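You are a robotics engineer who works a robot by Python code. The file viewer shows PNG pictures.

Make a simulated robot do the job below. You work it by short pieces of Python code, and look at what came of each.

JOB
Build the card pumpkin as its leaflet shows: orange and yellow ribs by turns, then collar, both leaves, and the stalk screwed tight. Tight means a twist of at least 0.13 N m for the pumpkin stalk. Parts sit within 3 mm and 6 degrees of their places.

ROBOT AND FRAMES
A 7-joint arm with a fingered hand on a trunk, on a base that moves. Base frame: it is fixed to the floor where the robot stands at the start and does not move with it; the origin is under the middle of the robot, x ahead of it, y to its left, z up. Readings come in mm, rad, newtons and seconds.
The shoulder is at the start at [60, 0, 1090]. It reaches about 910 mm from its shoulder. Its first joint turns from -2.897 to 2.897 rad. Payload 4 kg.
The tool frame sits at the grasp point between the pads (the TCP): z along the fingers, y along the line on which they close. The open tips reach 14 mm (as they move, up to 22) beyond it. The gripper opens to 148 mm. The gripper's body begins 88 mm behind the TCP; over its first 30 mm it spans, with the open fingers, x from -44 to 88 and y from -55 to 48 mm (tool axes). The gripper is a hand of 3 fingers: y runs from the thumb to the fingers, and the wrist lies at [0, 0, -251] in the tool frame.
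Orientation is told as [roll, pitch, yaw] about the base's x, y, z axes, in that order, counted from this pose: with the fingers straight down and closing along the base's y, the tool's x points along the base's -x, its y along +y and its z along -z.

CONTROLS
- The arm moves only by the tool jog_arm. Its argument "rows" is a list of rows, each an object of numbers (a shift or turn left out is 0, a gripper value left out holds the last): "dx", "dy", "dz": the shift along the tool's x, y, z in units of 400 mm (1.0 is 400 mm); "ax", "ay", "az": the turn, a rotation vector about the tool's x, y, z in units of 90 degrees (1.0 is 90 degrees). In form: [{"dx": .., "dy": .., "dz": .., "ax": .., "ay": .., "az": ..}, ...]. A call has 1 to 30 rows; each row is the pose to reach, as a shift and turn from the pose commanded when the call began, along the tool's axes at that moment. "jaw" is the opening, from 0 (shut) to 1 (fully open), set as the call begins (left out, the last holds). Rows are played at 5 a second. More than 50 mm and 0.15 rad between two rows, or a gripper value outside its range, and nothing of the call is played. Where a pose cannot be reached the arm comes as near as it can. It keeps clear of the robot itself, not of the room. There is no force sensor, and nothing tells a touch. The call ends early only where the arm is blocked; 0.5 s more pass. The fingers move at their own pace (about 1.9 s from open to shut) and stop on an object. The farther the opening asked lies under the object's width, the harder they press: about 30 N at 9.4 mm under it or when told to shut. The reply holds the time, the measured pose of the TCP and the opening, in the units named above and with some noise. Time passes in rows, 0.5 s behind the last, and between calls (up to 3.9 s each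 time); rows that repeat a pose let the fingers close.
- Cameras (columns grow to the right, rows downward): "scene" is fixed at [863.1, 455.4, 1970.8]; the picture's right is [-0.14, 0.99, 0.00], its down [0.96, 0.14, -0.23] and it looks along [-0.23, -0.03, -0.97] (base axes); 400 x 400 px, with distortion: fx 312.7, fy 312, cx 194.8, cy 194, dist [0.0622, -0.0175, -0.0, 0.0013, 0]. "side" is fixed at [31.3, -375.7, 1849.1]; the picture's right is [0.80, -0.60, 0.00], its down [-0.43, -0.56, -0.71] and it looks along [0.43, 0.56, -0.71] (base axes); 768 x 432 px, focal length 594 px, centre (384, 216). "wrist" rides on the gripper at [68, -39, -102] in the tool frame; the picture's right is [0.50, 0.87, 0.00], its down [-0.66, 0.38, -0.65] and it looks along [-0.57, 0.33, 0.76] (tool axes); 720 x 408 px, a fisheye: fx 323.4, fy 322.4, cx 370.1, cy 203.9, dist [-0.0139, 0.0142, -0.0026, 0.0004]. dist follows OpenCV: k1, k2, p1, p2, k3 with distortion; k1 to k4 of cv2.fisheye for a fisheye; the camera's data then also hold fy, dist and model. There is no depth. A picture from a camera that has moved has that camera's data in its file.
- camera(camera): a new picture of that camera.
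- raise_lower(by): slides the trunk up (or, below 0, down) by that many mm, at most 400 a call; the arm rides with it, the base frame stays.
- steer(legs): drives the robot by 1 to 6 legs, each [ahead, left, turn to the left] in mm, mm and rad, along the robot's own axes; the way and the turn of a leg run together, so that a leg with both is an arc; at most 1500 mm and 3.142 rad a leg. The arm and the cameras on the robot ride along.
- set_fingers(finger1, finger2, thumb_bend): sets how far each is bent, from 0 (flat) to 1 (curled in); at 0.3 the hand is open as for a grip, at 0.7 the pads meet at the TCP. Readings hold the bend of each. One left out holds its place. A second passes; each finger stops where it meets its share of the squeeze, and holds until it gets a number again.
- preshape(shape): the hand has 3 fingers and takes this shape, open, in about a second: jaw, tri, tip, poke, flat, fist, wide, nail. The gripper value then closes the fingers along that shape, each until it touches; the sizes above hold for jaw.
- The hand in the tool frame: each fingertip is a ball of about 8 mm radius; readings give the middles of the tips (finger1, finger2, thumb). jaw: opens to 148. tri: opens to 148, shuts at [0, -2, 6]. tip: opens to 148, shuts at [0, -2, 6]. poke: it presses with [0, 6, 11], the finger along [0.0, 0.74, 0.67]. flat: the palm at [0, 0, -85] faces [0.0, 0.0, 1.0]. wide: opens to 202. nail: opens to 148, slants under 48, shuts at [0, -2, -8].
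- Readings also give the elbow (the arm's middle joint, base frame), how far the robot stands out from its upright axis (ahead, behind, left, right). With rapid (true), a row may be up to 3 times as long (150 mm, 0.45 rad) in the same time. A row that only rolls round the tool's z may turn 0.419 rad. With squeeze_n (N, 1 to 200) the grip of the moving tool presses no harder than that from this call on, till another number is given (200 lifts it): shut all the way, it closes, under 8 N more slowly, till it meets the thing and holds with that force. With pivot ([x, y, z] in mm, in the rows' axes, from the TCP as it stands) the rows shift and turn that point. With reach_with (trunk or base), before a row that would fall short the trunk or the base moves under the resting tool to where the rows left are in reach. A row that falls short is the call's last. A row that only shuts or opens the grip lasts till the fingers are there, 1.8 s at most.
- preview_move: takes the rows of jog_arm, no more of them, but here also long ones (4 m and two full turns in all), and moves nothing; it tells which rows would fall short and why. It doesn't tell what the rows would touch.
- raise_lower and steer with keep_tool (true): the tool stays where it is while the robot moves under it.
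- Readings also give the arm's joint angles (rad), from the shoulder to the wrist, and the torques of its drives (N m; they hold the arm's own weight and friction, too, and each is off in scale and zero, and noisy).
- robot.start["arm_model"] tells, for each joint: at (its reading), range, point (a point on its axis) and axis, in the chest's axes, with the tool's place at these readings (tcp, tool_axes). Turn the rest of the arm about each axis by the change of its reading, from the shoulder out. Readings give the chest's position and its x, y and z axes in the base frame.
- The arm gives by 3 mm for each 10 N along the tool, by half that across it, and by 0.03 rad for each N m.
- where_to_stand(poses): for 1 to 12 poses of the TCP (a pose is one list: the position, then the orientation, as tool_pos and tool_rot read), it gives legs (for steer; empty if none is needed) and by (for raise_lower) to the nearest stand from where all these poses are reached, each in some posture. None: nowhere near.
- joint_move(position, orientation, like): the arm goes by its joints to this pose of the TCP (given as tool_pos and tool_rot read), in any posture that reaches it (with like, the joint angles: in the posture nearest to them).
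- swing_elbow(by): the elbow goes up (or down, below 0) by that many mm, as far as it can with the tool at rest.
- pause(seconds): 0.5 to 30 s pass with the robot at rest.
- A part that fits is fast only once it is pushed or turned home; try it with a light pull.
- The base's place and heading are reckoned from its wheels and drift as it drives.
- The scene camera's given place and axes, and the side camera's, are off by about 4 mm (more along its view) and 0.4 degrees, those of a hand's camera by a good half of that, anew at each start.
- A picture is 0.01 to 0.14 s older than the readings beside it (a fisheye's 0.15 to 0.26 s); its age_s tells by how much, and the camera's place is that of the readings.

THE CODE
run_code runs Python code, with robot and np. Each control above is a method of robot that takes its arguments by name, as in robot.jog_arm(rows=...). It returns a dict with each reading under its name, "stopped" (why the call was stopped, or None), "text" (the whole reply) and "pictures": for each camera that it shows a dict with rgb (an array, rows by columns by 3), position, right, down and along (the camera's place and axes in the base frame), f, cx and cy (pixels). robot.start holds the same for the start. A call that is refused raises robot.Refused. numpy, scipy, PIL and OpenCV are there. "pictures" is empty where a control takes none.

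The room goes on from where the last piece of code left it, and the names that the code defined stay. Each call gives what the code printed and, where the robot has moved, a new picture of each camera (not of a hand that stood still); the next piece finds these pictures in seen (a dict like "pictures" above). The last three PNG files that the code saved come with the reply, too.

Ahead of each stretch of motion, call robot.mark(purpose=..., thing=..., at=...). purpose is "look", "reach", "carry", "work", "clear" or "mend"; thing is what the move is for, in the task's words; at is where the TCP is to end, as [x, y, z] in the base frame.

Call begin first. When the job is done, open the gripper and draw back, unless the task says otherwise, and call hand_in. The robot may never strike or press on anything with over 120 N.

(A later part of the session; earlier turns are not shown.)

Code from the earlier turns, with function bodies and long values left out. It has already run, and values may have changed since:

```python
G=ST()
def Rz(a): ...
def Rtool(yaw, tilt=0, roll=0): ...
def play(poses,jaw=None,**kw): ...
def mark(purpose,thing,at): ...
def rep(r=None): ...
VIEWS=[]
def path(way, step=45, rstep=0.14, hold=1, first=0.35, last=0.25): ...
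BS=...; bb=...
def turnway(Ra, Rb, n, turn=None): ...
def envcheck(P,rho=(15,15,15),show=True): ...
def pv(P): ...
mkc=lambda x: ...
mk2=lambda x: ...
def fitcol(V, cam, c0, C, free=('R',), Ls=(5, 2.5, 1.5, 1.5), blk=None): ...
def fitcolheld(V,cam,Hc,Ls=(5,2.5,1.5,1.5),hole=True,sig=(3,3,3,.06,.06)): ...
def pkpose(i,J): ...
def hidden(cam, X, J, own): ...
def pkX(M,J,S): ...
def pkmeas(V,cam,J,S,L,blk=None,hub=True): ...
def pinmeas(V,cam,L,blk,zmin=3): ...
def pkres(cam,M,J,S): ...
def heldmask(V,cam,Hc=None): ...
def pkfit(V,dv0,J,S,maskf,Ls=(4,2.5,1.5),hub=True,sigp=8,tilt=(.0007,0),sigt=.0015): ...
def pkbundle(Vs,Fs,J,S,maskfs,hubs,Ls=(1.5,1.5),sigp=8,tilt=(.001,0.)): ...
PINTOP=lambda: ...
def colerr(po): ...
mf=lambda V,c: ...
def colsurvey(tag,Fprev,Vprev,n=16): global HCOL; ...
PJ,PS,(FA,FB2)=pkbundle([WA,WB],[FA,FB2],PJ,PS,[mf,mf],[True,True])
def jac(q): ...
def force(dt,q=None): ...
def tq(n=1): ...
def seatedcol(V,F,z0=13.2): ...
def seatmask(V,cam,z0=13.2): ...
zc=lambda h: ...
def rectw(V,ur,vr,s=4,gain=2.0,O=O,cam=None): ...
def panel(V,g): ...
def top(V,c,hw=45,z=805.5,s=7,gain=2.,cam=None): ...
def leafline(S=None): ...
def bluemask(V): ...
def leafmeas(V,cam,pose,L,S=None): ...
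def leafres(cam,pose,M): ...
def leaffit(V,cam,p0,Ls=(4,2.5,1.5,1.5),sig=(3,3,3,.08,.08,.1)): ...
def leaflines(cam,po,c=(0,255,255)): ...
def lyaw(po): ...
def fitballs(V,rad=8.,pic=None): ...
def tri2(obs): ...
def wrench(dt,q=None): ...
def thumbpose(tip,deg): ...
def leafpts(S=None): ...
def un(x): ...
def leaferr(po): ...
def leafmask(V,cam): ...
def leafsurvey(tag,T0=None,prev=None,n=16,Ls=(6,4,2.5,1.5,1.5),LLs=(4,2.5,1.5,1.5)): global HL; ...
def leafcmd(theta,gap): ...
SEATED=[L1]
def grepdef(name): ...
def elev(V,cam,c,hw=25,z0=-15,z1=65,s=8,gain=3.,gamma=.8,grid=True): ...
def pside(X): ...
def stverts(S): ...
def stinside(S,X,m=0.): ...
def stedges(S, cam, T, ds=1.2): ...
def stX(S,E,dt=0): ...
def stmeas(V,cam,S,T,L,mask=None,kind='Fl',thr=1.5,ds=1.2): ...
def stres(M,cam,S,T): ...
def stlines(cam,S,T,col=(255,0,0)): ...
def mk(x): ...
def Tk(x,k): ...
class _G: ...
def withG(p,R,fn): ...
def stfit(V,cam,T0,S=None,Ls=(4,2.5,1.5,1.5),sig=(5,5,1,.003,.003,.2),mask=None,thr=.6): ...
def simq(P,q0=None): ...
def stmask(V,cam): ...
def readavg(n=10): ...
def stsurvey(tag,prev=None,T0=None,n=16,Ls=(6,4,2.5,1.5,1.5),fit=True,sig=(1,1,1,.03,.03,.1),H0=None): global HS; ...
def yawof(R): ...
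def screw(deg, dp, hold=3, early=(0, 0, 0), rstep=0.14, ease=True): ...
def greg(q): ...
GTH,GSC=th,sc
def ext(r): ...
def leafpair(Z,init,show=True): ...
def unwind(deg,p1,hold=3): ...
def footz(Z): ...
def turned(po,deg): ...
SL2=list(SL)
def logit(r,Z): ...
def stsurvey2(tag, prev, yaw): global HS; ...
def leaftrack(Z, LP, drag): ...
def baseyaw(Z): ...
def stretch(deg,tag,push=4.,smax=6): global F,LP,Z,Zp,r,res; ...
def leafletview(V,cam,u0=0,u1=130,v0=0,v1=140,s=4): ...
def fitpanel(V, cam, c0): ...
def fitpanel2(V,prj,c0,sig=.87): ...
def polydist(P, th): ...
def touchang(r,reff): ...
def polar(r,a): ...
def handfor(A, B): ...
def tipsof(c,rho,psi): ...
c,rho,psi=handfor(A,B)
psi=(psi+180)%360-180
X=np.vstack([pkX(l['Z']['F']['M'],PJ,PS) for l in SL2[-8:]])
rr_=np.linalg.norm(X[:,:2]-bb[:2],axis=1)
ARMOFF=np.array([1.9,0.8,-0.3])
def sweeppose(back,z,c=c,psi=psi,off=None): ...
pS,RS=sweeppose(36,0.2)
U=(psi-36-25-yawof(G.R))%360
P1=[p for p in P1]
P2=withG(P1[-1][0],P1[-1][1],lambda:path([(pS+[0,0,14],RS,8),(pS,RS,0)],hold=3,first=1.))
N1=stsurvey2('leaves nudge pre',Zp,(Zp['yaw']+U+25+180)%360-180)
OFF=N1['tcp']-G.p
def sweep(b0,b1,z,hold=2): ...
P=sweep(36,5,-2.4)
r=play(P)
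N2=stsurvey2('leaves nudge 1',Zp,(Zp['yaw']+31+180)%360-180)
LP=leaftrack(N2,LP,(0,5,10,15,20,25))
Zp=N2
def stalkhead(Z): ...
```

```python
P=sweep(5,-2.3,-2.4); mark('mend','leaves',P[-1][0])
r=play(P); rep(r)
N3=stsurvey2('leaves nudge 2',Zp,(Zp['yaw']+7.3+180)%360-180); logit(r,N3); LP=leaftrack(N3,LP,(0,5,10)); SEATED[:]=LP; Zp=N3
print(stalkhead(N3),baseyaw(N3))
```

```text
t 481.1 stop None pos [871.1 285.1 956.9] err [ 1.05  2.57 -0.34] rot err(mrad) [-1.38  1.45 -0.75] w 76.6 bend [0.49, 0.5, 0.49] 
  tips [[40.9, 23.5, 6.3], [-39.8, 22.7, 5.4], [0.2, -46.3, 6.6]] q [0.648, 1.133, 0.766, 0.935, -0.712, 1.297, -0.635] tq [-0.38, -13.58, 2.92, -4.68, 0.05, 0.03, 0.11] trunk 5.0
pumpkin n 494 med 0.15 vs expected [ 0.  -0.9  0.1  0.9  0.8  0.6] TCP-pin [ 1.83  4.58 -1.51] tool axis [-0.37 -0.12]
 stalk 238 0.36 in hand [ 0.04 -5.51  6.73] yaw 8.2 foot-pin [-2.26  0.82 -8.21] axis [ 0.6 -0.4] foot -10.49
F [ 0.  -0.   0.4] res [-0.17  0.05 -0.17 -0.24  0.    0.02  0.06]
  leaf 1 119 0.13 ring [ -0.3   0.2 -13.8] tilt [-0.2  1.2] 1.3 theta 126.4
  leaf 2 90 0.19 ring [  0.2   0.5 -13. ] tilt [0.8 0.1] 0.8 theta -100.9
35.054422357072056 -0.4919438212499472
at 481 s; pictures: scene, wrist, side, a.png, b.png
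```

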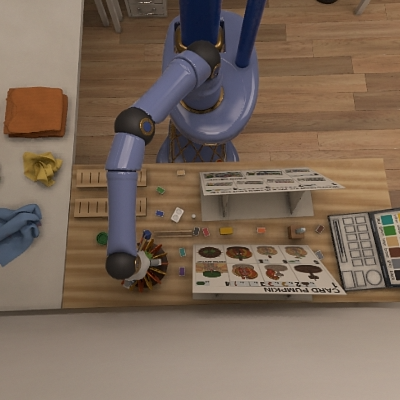

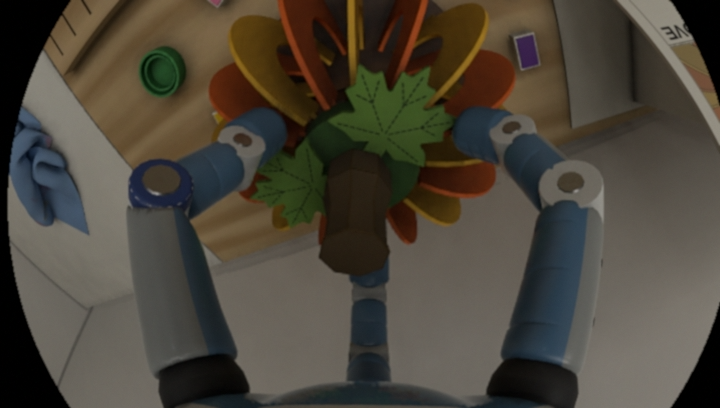

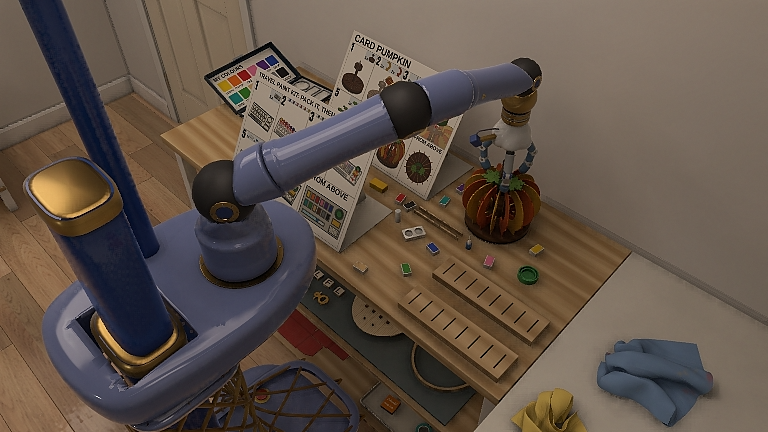

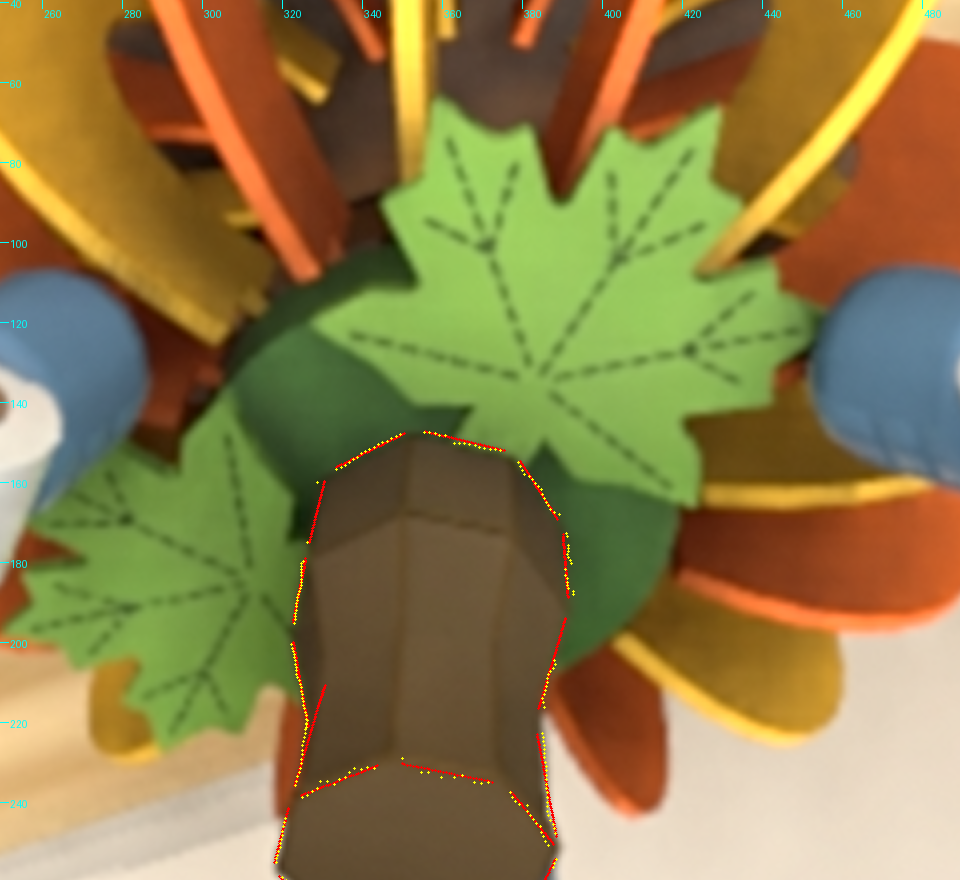

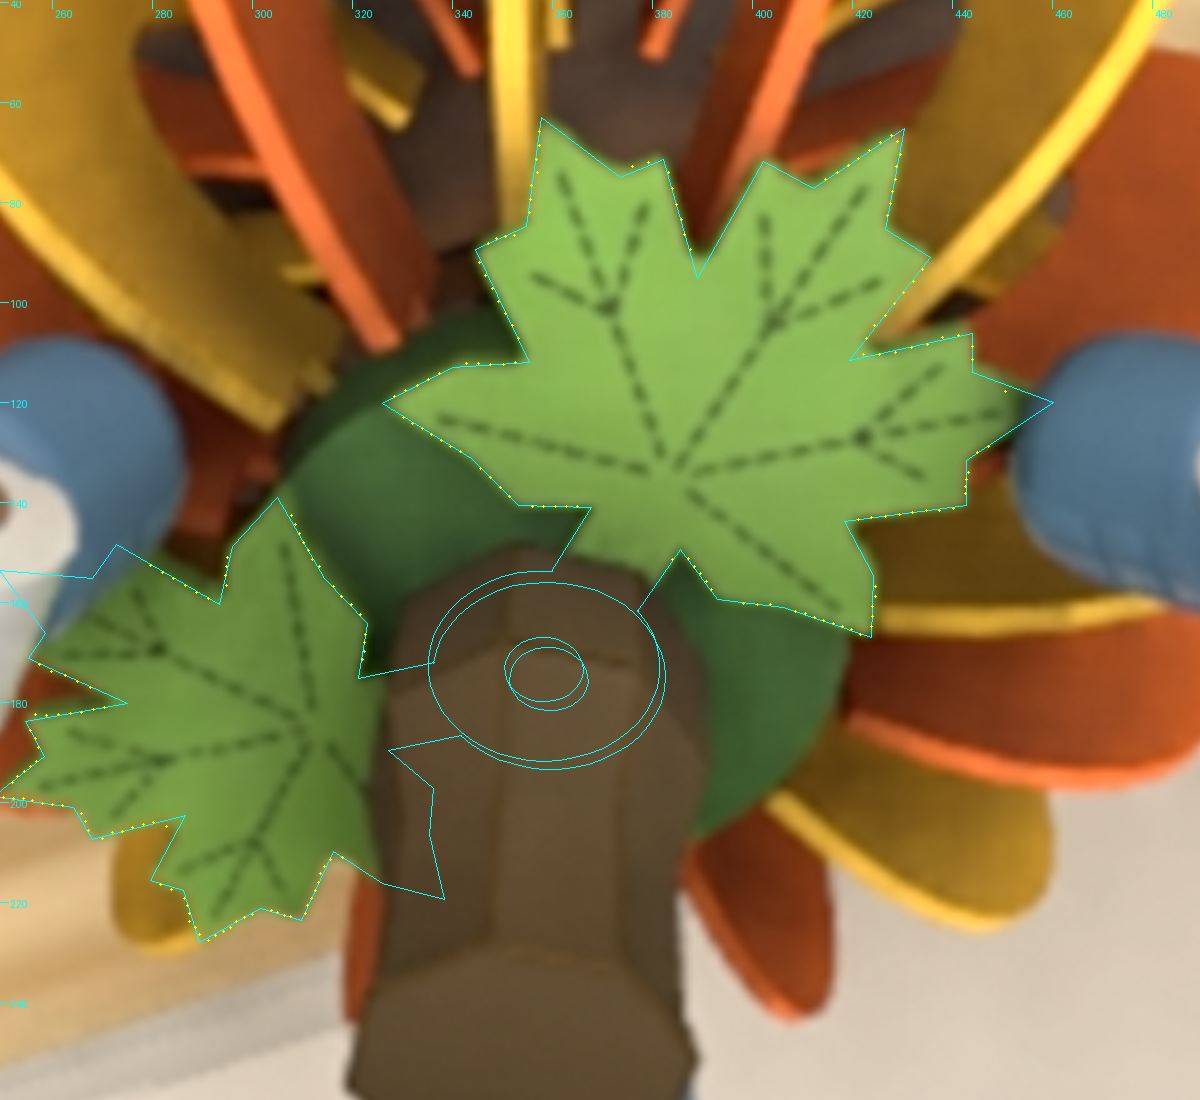

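```python
p1=np.array([867.85,278.4,987.4]); R1=Rtool(np.radians(58)); Rs=turnway(G.R,R1,4)
Pa=path([(G.p+[0,0,13],G.R,3),(p1,Rs[0],0)],hold=0,first=.15,last=1.)
a=np.radians(58-yawof(Rs[0])); v=np.array([.6,1,1,.7,.3]); Pb=[(p1,Rz(a*s)@Rs[0]) for s in np.cumsum(v)/v.sum()]
P=Pa+Pb+Pb[-1:]*3; print([ (round(p[2]-G.p[2],1),round(yawof(R)-yawof(G.R),1)) for p,R in P]); print(pv(P))
mark('reach','stalk',p1); d_=58-yawof(G.R)
r=play(P); rep(r)
N4=stsurvey2('stalk regrip 4',Zp,(Zp['yaw']+d_+180)%360-180); logit(r,N4); LP=leaftrack(N4,LP,(0,)); SEATED[:]=LP; Zp=N4
print(stalkhead(N4),baseyaw(N4))
```

```text
[(np.float64(6.7), np.float64(0.0)), (np.float64(15.1), np.float64(3.3)), (np.float64(19.7), np.float64(10.1)), (np.float64(24.9), np.float64(18.1)), (np.float64(30.2), np.float64(26.1)), (np.float64(30.2), np.float64(39.1)), (np.float64(30.2), np.float64(60.8)), (np.float64(30.2), np.float64(82.5)), (np.float64(30.2), np.float64(97.7)), (np.float64(30.2), np.float64(104.3)), (np.float64(30.2), np.float64(104.3)), (np.float64(30.2), np.float64(104.3)), (np.float64(30.2), np.float64(104.3))]
every row is in reach
fingertips at the last pose, as now bent (base frame): [[829.0, 259.0, 980.0], [871.0, 327.0, 980.0], [909.0, 257.0, 980.0]]
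t 483.8 stop None pos [870.7 279.9 986. ] err [ 2.85  1.5  -1.4 ] rot err(mrad) [1.06 1.7  2.71] w 76.6 bend [0.49, 0.5, 0.49] 
  tips [[40.9, 23.5, 6.3], [-39.8, 22.7, 5.4], [0.2, -46.3, 6.6]] q [0.731, 1.187, 1.051, 0.911, -0.944, 1.438, -2.4] tq [-0.05, -13.85, 3.92, -3.64, 0.06, -0.1, 0.1] trunk 5.0
pumpkin n 494 med 0.26 vs expected [ 4.3 -2.3 -0.6  5.6  1.9  5.1] TCP-pin [-0.16 -1.33 28.5 ] tool axis [ 0.1  -0.01]
 stalk 266 0.19 in hand [ 1.29 -1.   35.35] yaw 110.9 foot-pin [ 0.06 -2.96 -6.86] axis [-0.3  0.1] foot -11.03
F [-0.  0.  0.] res [ 0.13 -0.13 -0.11  0.02  0.07 -0.03  0.05]
  leaf 1 83 0.19 ring [  0.1  -0.2 -17.2] tilt [ 1.3 -1.9] 2.3 theta 126.3
  leaf 2 74 0.13 ring [  0.4  -0.2 -12.5] tilt [ 0.3 -0.5] 0.6 theta -100.3
36.8631096705722 -0.19843089238517564
at 484 s; pictures: scene, wrist, side, a.png, b.png
```

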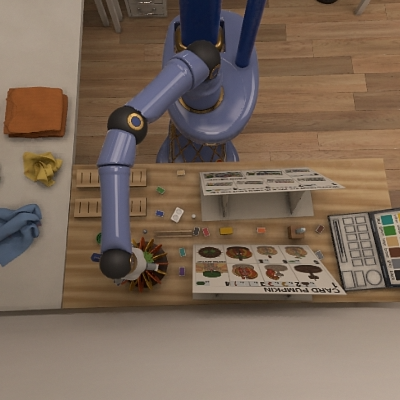

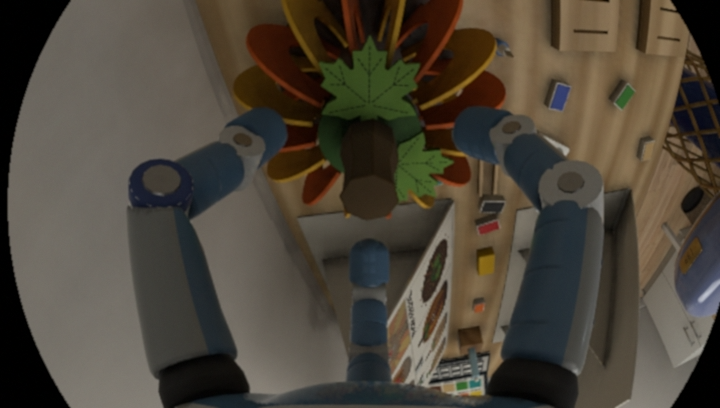

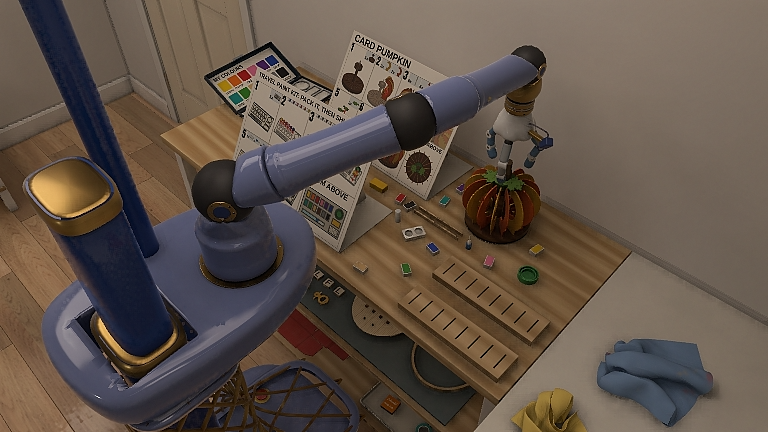

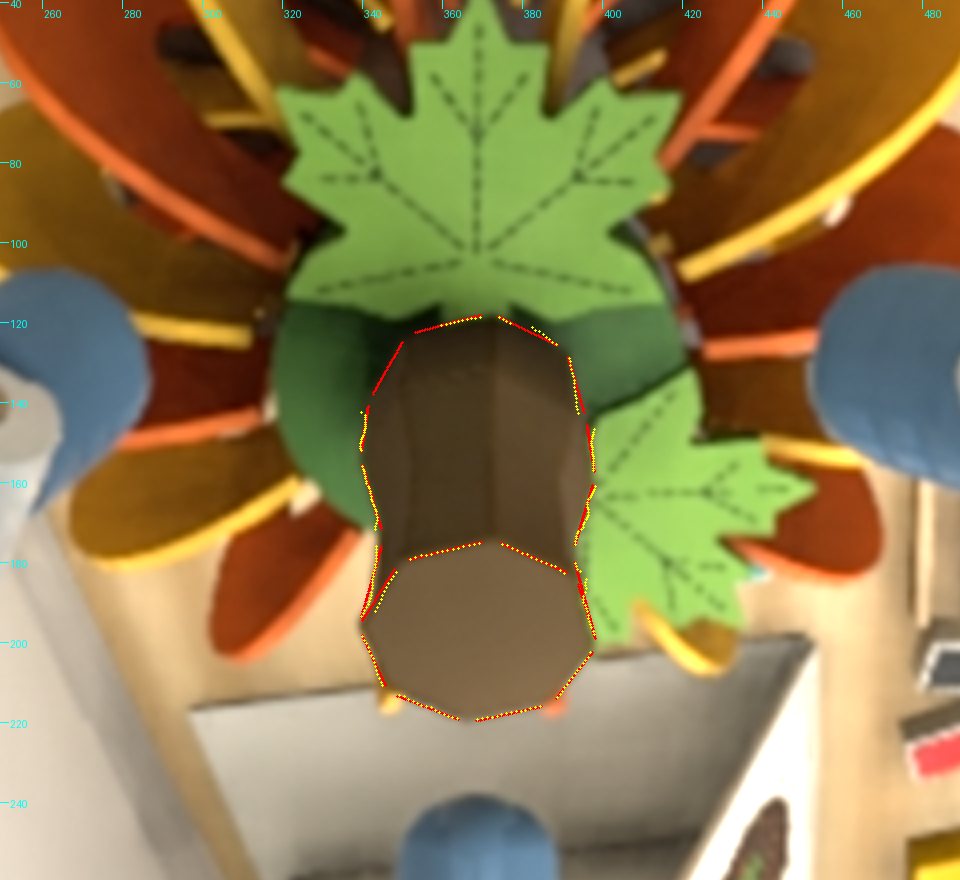

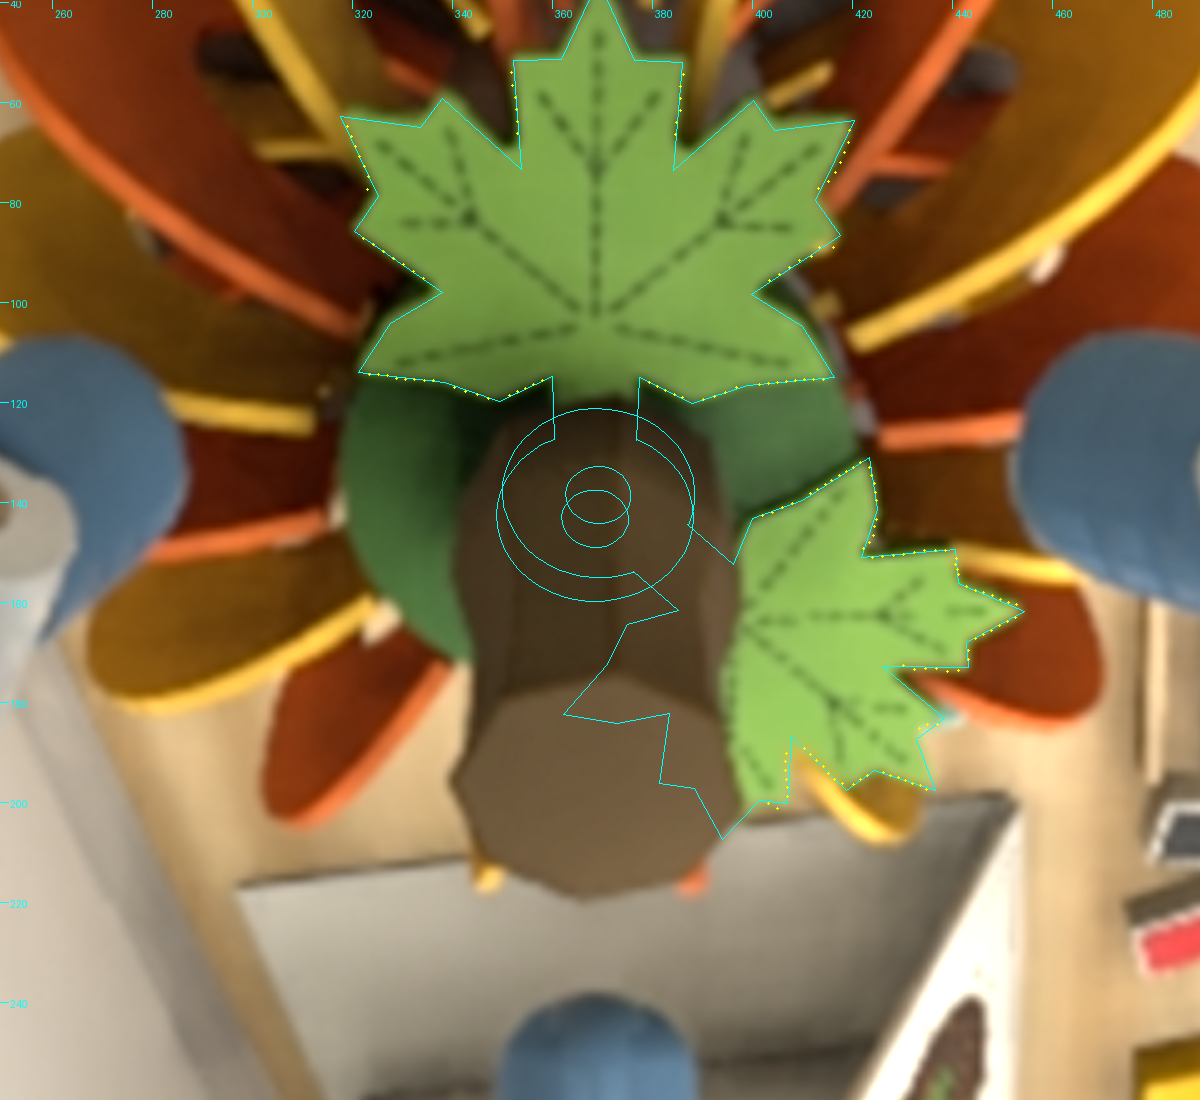

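```python
print([round(float(l['tq'][6]),2) for l in SL2])
mark('work','stalk',G.p+[0,0,-2])
p=G.p+[0,.3,0]; r=play([(p,G.R)]*3,jaw=0,squeeze_n=20); F,res=ext(r); print(F,res,r['fingertips'])
F=F+[3,0,0]   # the arm strays about half a millimetre in -x over the first stretch
for k in range(9):
    th0=[leaferr(p)[2] for p in LP]
    stop=stretch(30,f'stalk turn 5.{k}',push=5.)
    dr=[round((leaferr(p)[2]-t+180)%360-180,1) for p,t in zip(LP,th0)]; print('   drag',dr)
    if stop or min(dr)<-4: break
```

```text
[0.02, 0.06, 0.09, 0.06, 0.02, 0.02, 0.01, 0.04, 0.03, 0.13, 0.02, 0.02, 0.1, 0.08, 0.06, 0.08, 0.1, 0.05, 0.07, 0.06, 0.06, 0.1, 0.09, 0.08, 0.11, 0.1]
[-0.4  0.4 -1.4] [-0.25  0.25  0.1  -0.21 -0.09  0.06 -0.03] [[13.8, 7.6, 5.4], [-13.9, 8.1, 4.4], [-0.1, -16.7, 5.1]]
pumpkin n 467 med 0.25 vs expected [ 0.6  1.8  0.7 -0.8  1.8  0.4] TCP-pin [ 0.14 -0.15 27.91] tool axis [-0.02 -0.1 ]
 stalk 113 0.18 in hand [ 2.44 -1.37 34.73] yaw 111.5 foot-pin [-1.39 -2.55 -6.81] axis [ 0.  -0.3] foot -11.15
F [ 0.2 -0.7  0.7] res [ 0.09  0.11 -0.07 -0.24  0.08 -0.01 -0.03]
  leaf 1 hidden
  leaf 2 103 0.11 ring [ -0.1  -1.  -10.1] tilt [ 0.3 -1.3] 1.4 theta -101.0
>> stalk turn 5.0 psi 28 q7 -1.894 twist -0.030 slip 0.6 spin 0.02 rho [16.3 16.1 16.7]
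   drag [np.float64(0.0), np.float64(-0.7)]
pumpkin n 469 med 0.16 vs expected [ 0.4  1.9  0.5 -4.9  1.9 -3.3] TCP-pin [ 0.45 -0.02 26.9 ] tool axis [-0.18 -0.36]
 stalk 126 0.12 in hand [ 2.25 -1.21 34.55] yaw 112.0 foot-pin [-1.95 -1.35 -7.64] axis [-0.1  0.1] foot -11.04
F [ 1.4 -1.4  2.4] res [ 0.19 -0.06 -0.1  -0.05  0.1  -0.03 -0.02]
  leaf 1 76 0.19 ring [  0.   -0.5 -14.7] tilt [ 1.5 -0.1] 1.5 theta 126.9
  leaf 2 81 0.14 ring [ -0.5  -0.3 -11.6] tilt [-0.4  0.9] 1.0 theta -102.0
>> stalk turn 5.1 psi -2 q7 -1.384 twist -0.020 slip 0.5 spin -0.19 rho [16.3 16.1 16.2]
   drag [np.float64(0.6), np.float64(-1.0)]
pumpkin n 462 med 0.12 vs expected [-1.   0.6  0.4  4.7 -4.4  1.1] TCP-pin [ 0.09 -0.19 26.94] tool axis [-0.08  0.05]
 stalk 125 0.16 in hand [ 2.19 -1.41 34.19] yaw 112.6 foot-pin [-2.56 -0.18 -7.25] axis [-0.   0.1] foot -10.90
F [ 1.7 -2.3  3.7] res [ 0.39 -0.5  -0.2   0.41  0.16 -0.09  0.02]
  leaf 1 108 0.14 ring [ -0.4  -0.2 -13.4] tilt [0.2 0.3] 0.3 theta 126.5
  leaf 2 hidden
>> stalk turn 5.2 psi -32 q7 -0.89 twist 0.020 slip 0.7 spin 0.06 rho [16.3 16.1 16.2]
   drag [np.float64(-0.5), np.float64(0.0)]
pumpkin n 482 med 0.12 vs expected [-0.2  1.5  0.4 -1.3  0.8 -0.9] TCP-pin [ 0.08 -0.11 26.9 ] tool axis [-0.09  0.01]
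 stalk 138 0.32 in hand [ 2.46 -1.29 33.97] yaw 110.2 foot-pin [-2.26  1.48 -7.06] axis [0.1 0.1] foot -10.91
F [ 1.1 -2.3  3.8] res [ 0.33 -0.42 -0.28  0.23  0.19 -0.08  0.02]
  leaf 1 98 0.12 ring [ -0.1   0.5 -13.6] tilt [0.3 0.8] 0.9 theta 126.3
  leaf 2 hidden
>> stalk turn 5.3 psi -62 q7 -0.382 twist 0.020 slip -2.4 spin -0.05 rho [16.3 16.1 16.2]
   drag [np.float64(-0.2), np.float64(0.0)]
pumpkin n 480 med 0.19 vs expected [-0.8  1.2  0.3 -1.4 -0.2  1.2] TCP-pin [-0.12 -0.16 26.97] tool axis [-0.06 -0.03]
 stalk 135 0.19 in hand [ 2.6  -1.07 33.94] yaw 111.0 foot-pin [-1.12  2.47 -6.97] axis [-0.2  0.2] foot -10.99
F [-0.4  0.   4.2] res [ 0.03 -0.03 -0.01  0.03  0.01 -0.01  0.05]
  leaf 1 96 0.13 ring [  0.3   0.8 -14. ] tilt [-0.3  0.1] 0.3 theta 126.1
  leaf 2 hidden
>> stalk turn 5.4 psi -92 q7 0.105 twist 0.050 slip 0.8 spin 0.07 rho [16.3 15.3 16.2]
   drag [np.float64(-0.1), np.float64(0.0)]
pumpkin n 474 med 0.15 vs expected [-0.4  0.7  0.5  2.9 -2.7 -2.7] TCP-pin [-0.06  0.09 26.98] tool axis [0.09 0.17]
 stalk 131 0.17 in hand [ 2.35 -1.14 34.08] yaw 108.5 foot-pin [ 0.29  2.79 -7.09] axis [-0.2  0.2] foot -11.22
F [-3.4 -0.4  4.7] res [ 0.13 -0.24 -0.09  0.21  0.06 -0.03  0.13]
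  leaf 1 121 0.18 ring [  0.8   1.3 -13.5] tilt [-0.2  0.4] 0.4 theta 125.9
  leaf 2 hidden
>> stalk turn 5.5 psi -122 q7 0.588 twist 0.130 slip -2.4 spin -0.16 rho [16.8 15.3 16.2]
   drag [np.float64(-0.2), np.float64(0.0)]
at 498 s; pictures: scene, wrist, side, a.png, b.png
```

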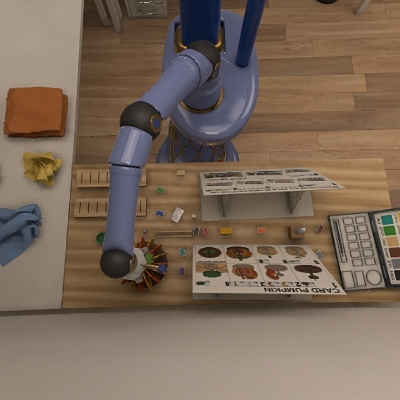

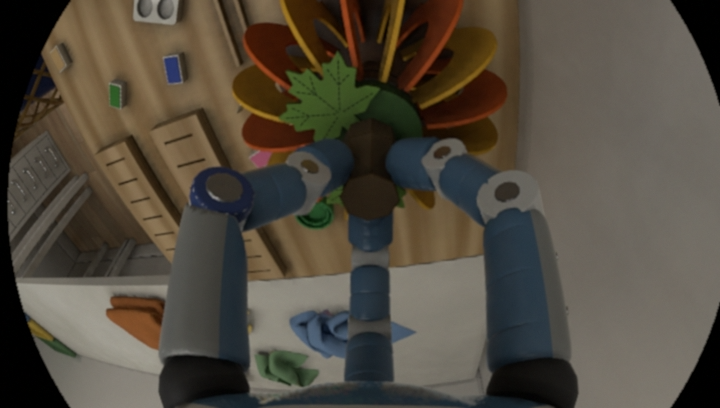

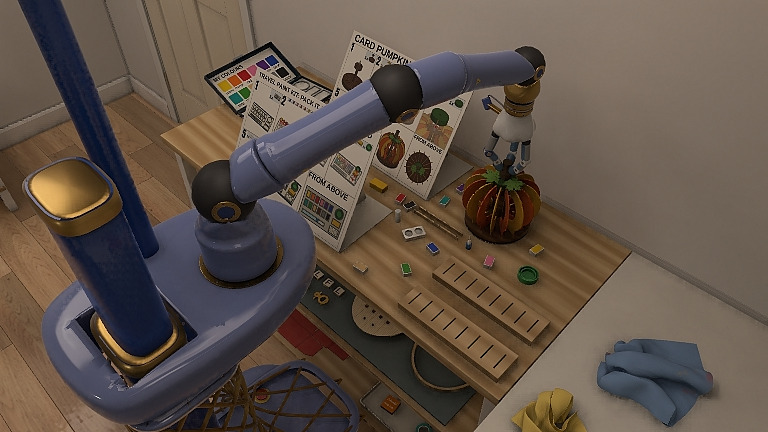

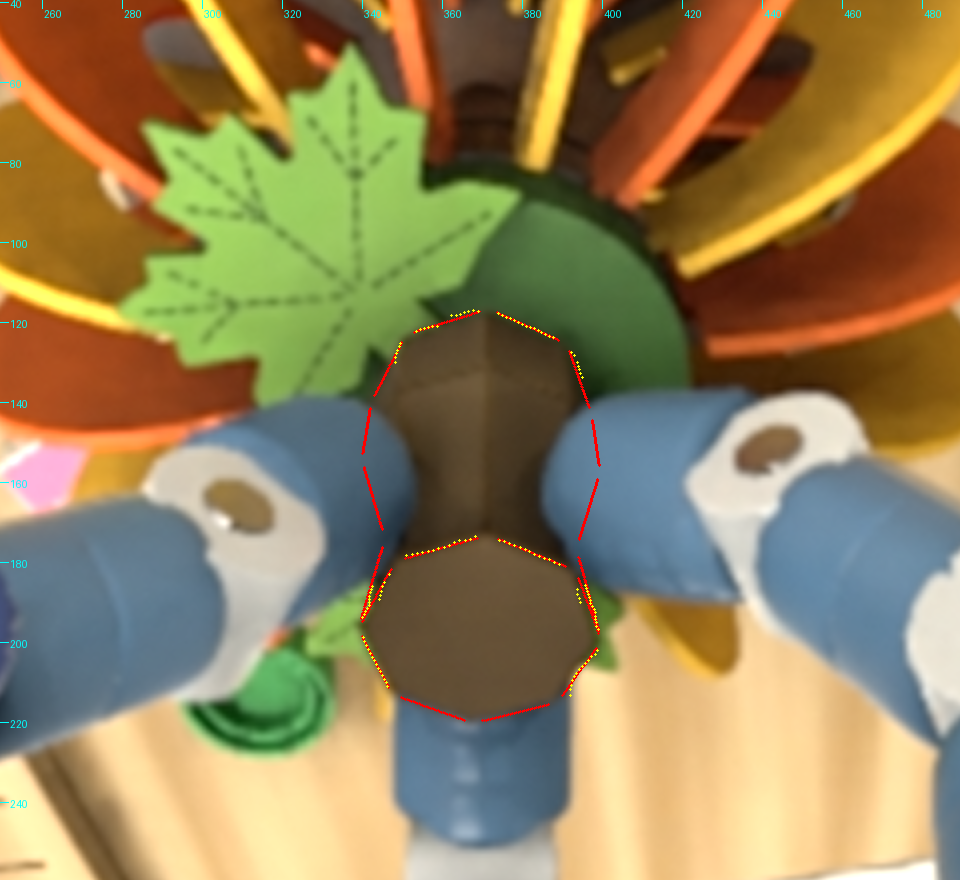

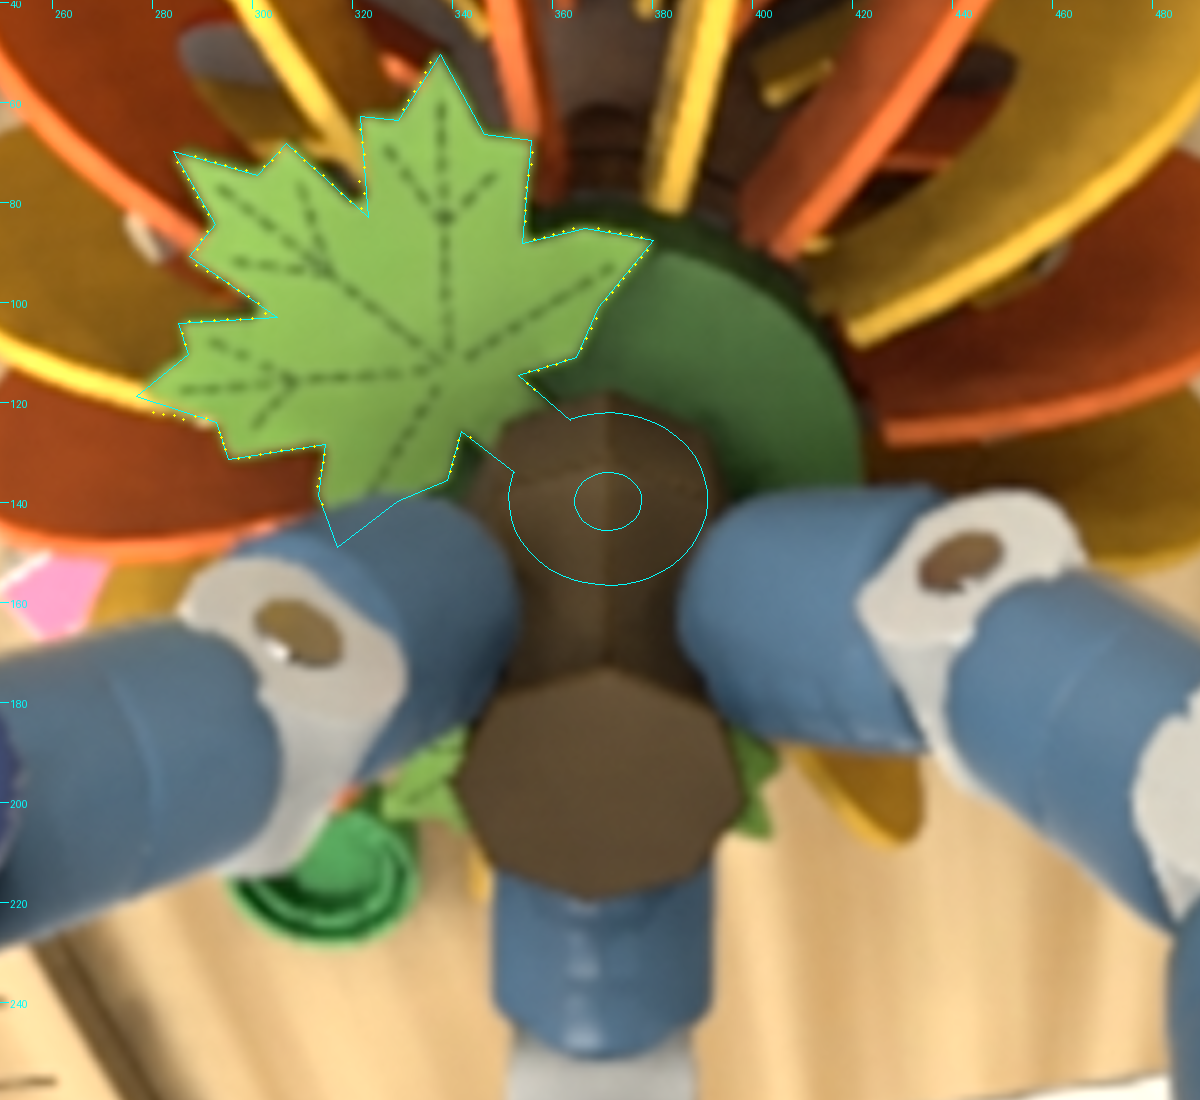

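```python
mark('work','stalk',G.p+[-.4,0,-.6])
stretch(15,'stalk tighten 0',push=7.); print(r['joint torques'])
```

```text
pumpkin n 487 med 0.16 vs expected [-1.2  0.3  0.2  0.9 -4.3  5.8] TCP-pin [-0.46 -0.06 26.43] tool axis [0.37 0.2 ]
 stalk 131 0.23 in hand [ 2.08 -1.07 34.56] yaw 105.8 foot-pin [ 0.56  2.25 -8.11] axis [-0.2 -0.1] foot -11.36
F [-0.3  0.6  6.1] res [ 0.05 -0.34 -0.09  0.31  0.02 -0.04  0.21]
  leaf 1 89 0.21 ring [  0.9   1.1 -14.6] tilt [ 0.2 -1.1] 1.1 theta 125.3
  leaf 2 hidden
>> stalk tighten 0 psi -137 q7 0.84 twist 0.210 slip -2.8 spin 0.33 rho [16.8 15.6 16.2]
[0.2, -10.7, 1.17, -3.42, -0.04, -0.16, 0.26]
at 500 s; pictures: scene, wrist, side, a.png, b.png
```

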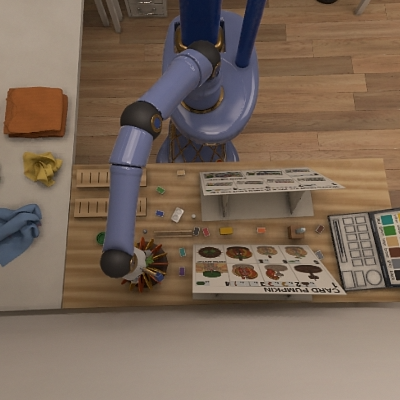

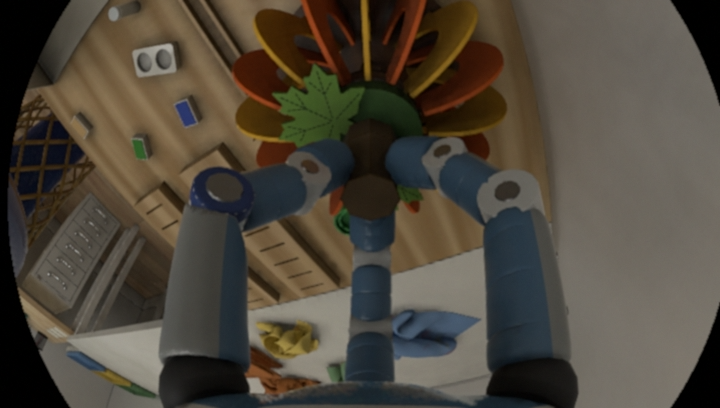

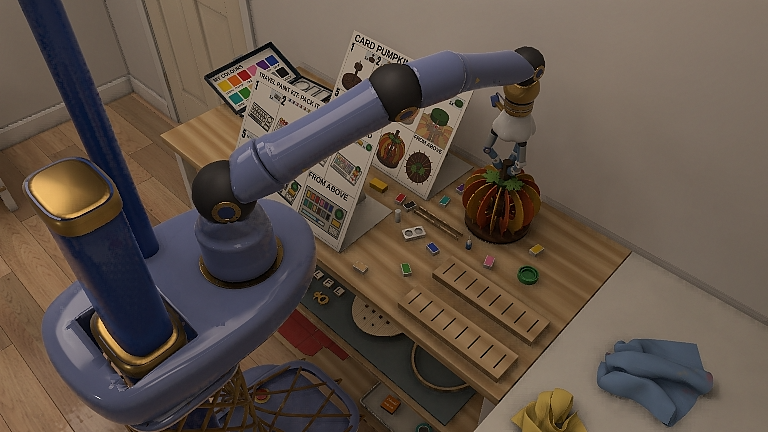

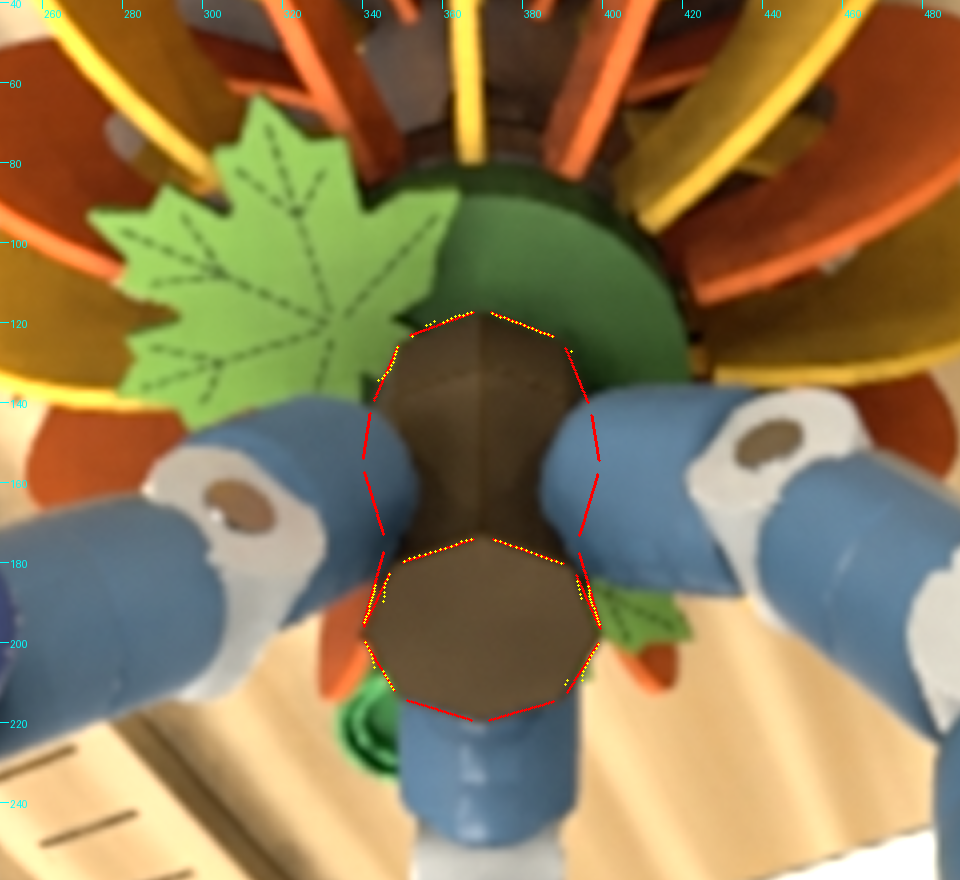

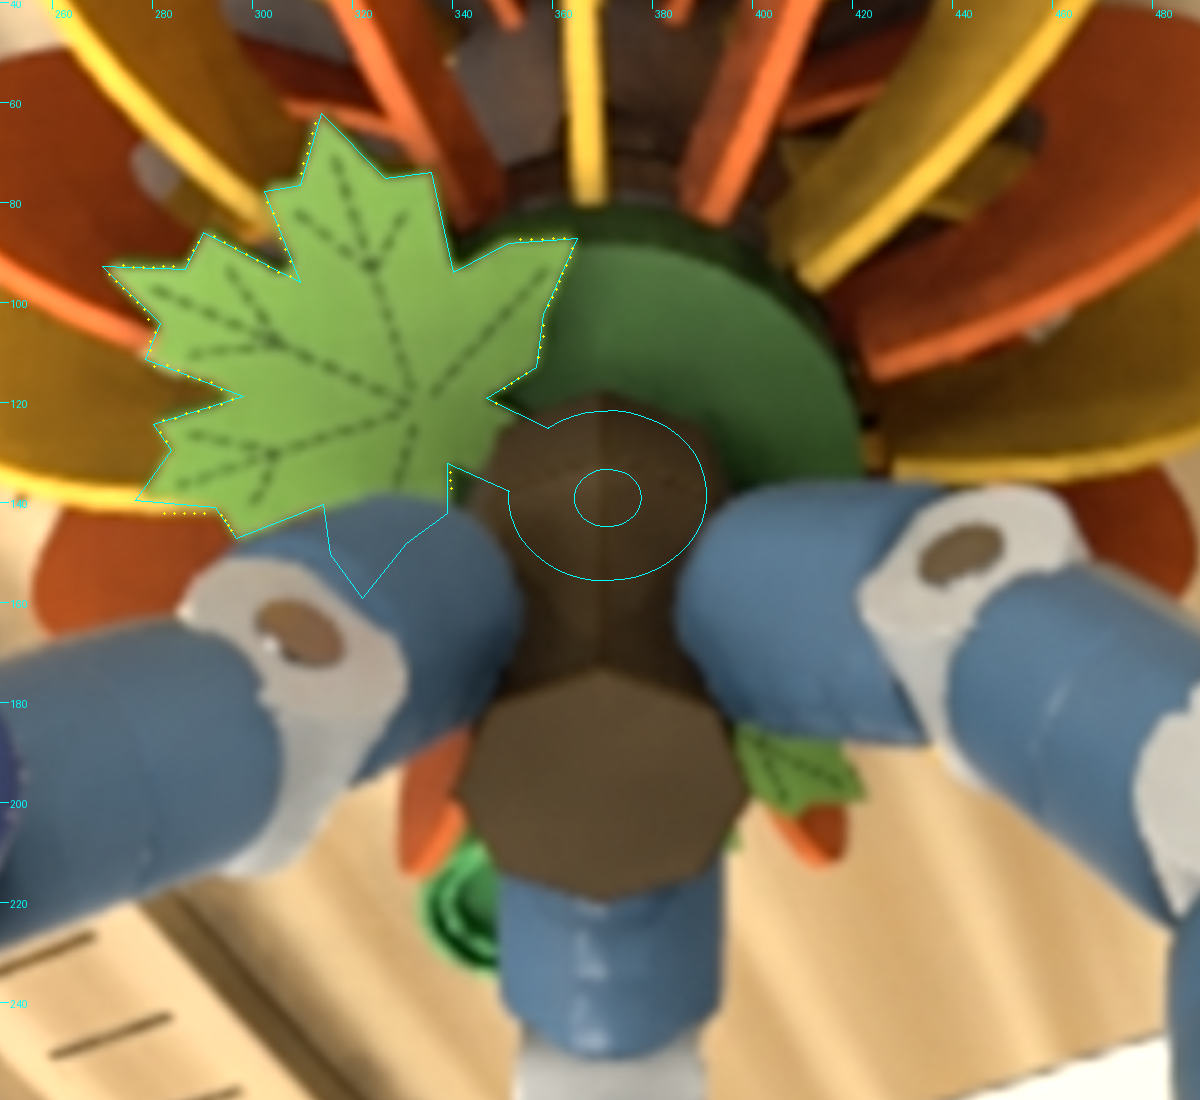

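```python
tq=[]
for k in range(4):
    r=robot.pause(seconds=.5); G.last=r; tq.append(r['joint torques'][6]); print(ext(r))
print(tq,np.mean(tq)-GTH[34])
free=[V['r']['joint torques'][6] for V in VIEWS[-45:] if any(s in V['tag'] for s in('regrip','nudge','hover','trim','pre','low'))]; print(len(free),np.mean(free),np.std(free))
```

```text
(array([-0.3,  0.6,  6.1]), array([-0.02, -0.17,  0.  ,  0.18, -0.02, -0.01,  0.17]))
(array([-0.1,  0.6,  6.1]), array([-0.02, -0.18, -0.02,  0.19, -0.01, -0.02,  0.14]))
(array([-0.4,  0.5,  6.3]), array([-0.02, -0.45,  0.02,  0.51, -0.05, -0.04,  0.2 ]))
(array([-0.1,  0.7,  6.2]), array([-0.11, -0.2 , -0.11,  0.16, -0.02, -0.01,  0.14]))
[0.22, 0.19, 0.25, 0.19] 0.16092599069125246
14 0.07428571428571429 0.020946968998021686
at 502 s; pictures: scene, wrist, side
```

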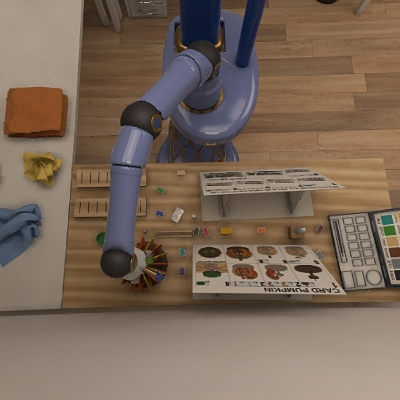

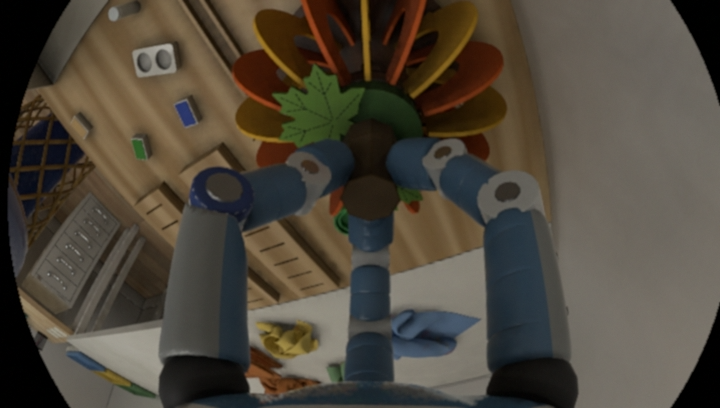

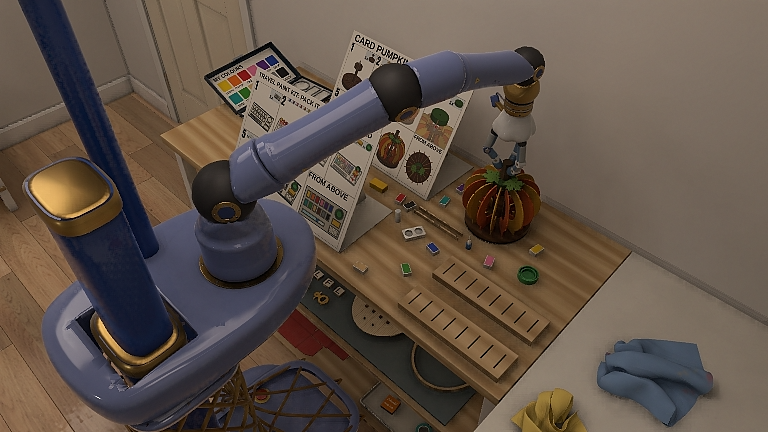

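```python
mark('work','stalk',G.p+[0,0,-.5])
F,res=ext(r); stretch(15,'stalk tighten 1',push=8.); tq=[r['joint torques'][6]]
for k in range(2):
    r=robot.pause(seconds=.5); G.last=r; tq.append(r['joint torques'][6])
print(tq,np.mean(tq)-GTH[34],ext(r))
```

```text
pumpkin n 516 med 0.17 vs expected [ 0.3  1.1  0.2 -2.2  0.6  3.3] TCP-pin [ 0.29  0.4  26.28] tool axis [ 0.37 -0.03]
 stalk 131 0.22 in hand [ 1.62 -1.18 34.04] yaw 102.1 foot-pin [ 1.39  2.19 -7.76] axis [-0.4 -0.2] foot -11.24
F [0.8 0.  5.7] res [ 0.27 -0.32  0.    0.35  0.09 -0.05  0.22]
  leaf 1 80 0.21 ring [  0.7   0.6 -15.4] tilt [ 0.8 -1.1] 1.3 theta 124.8
  leaf 2 hidden
>> stalk tighten 1 psi -152 q7 1.08 twist 0.220 slip -3.6 spin 0.19 rho [16.6 15.9 16.2]
[0.27, 0.32, 0.29] 0.24175932402458583 (array([0.9, 0.2, 5.6]), array([ 0.15, -0.15, -0.08,  0.12,  0.08, -0.03,  0.24]))
at 505 s; pictures: scene, wrist, side, a.png, b.png
```

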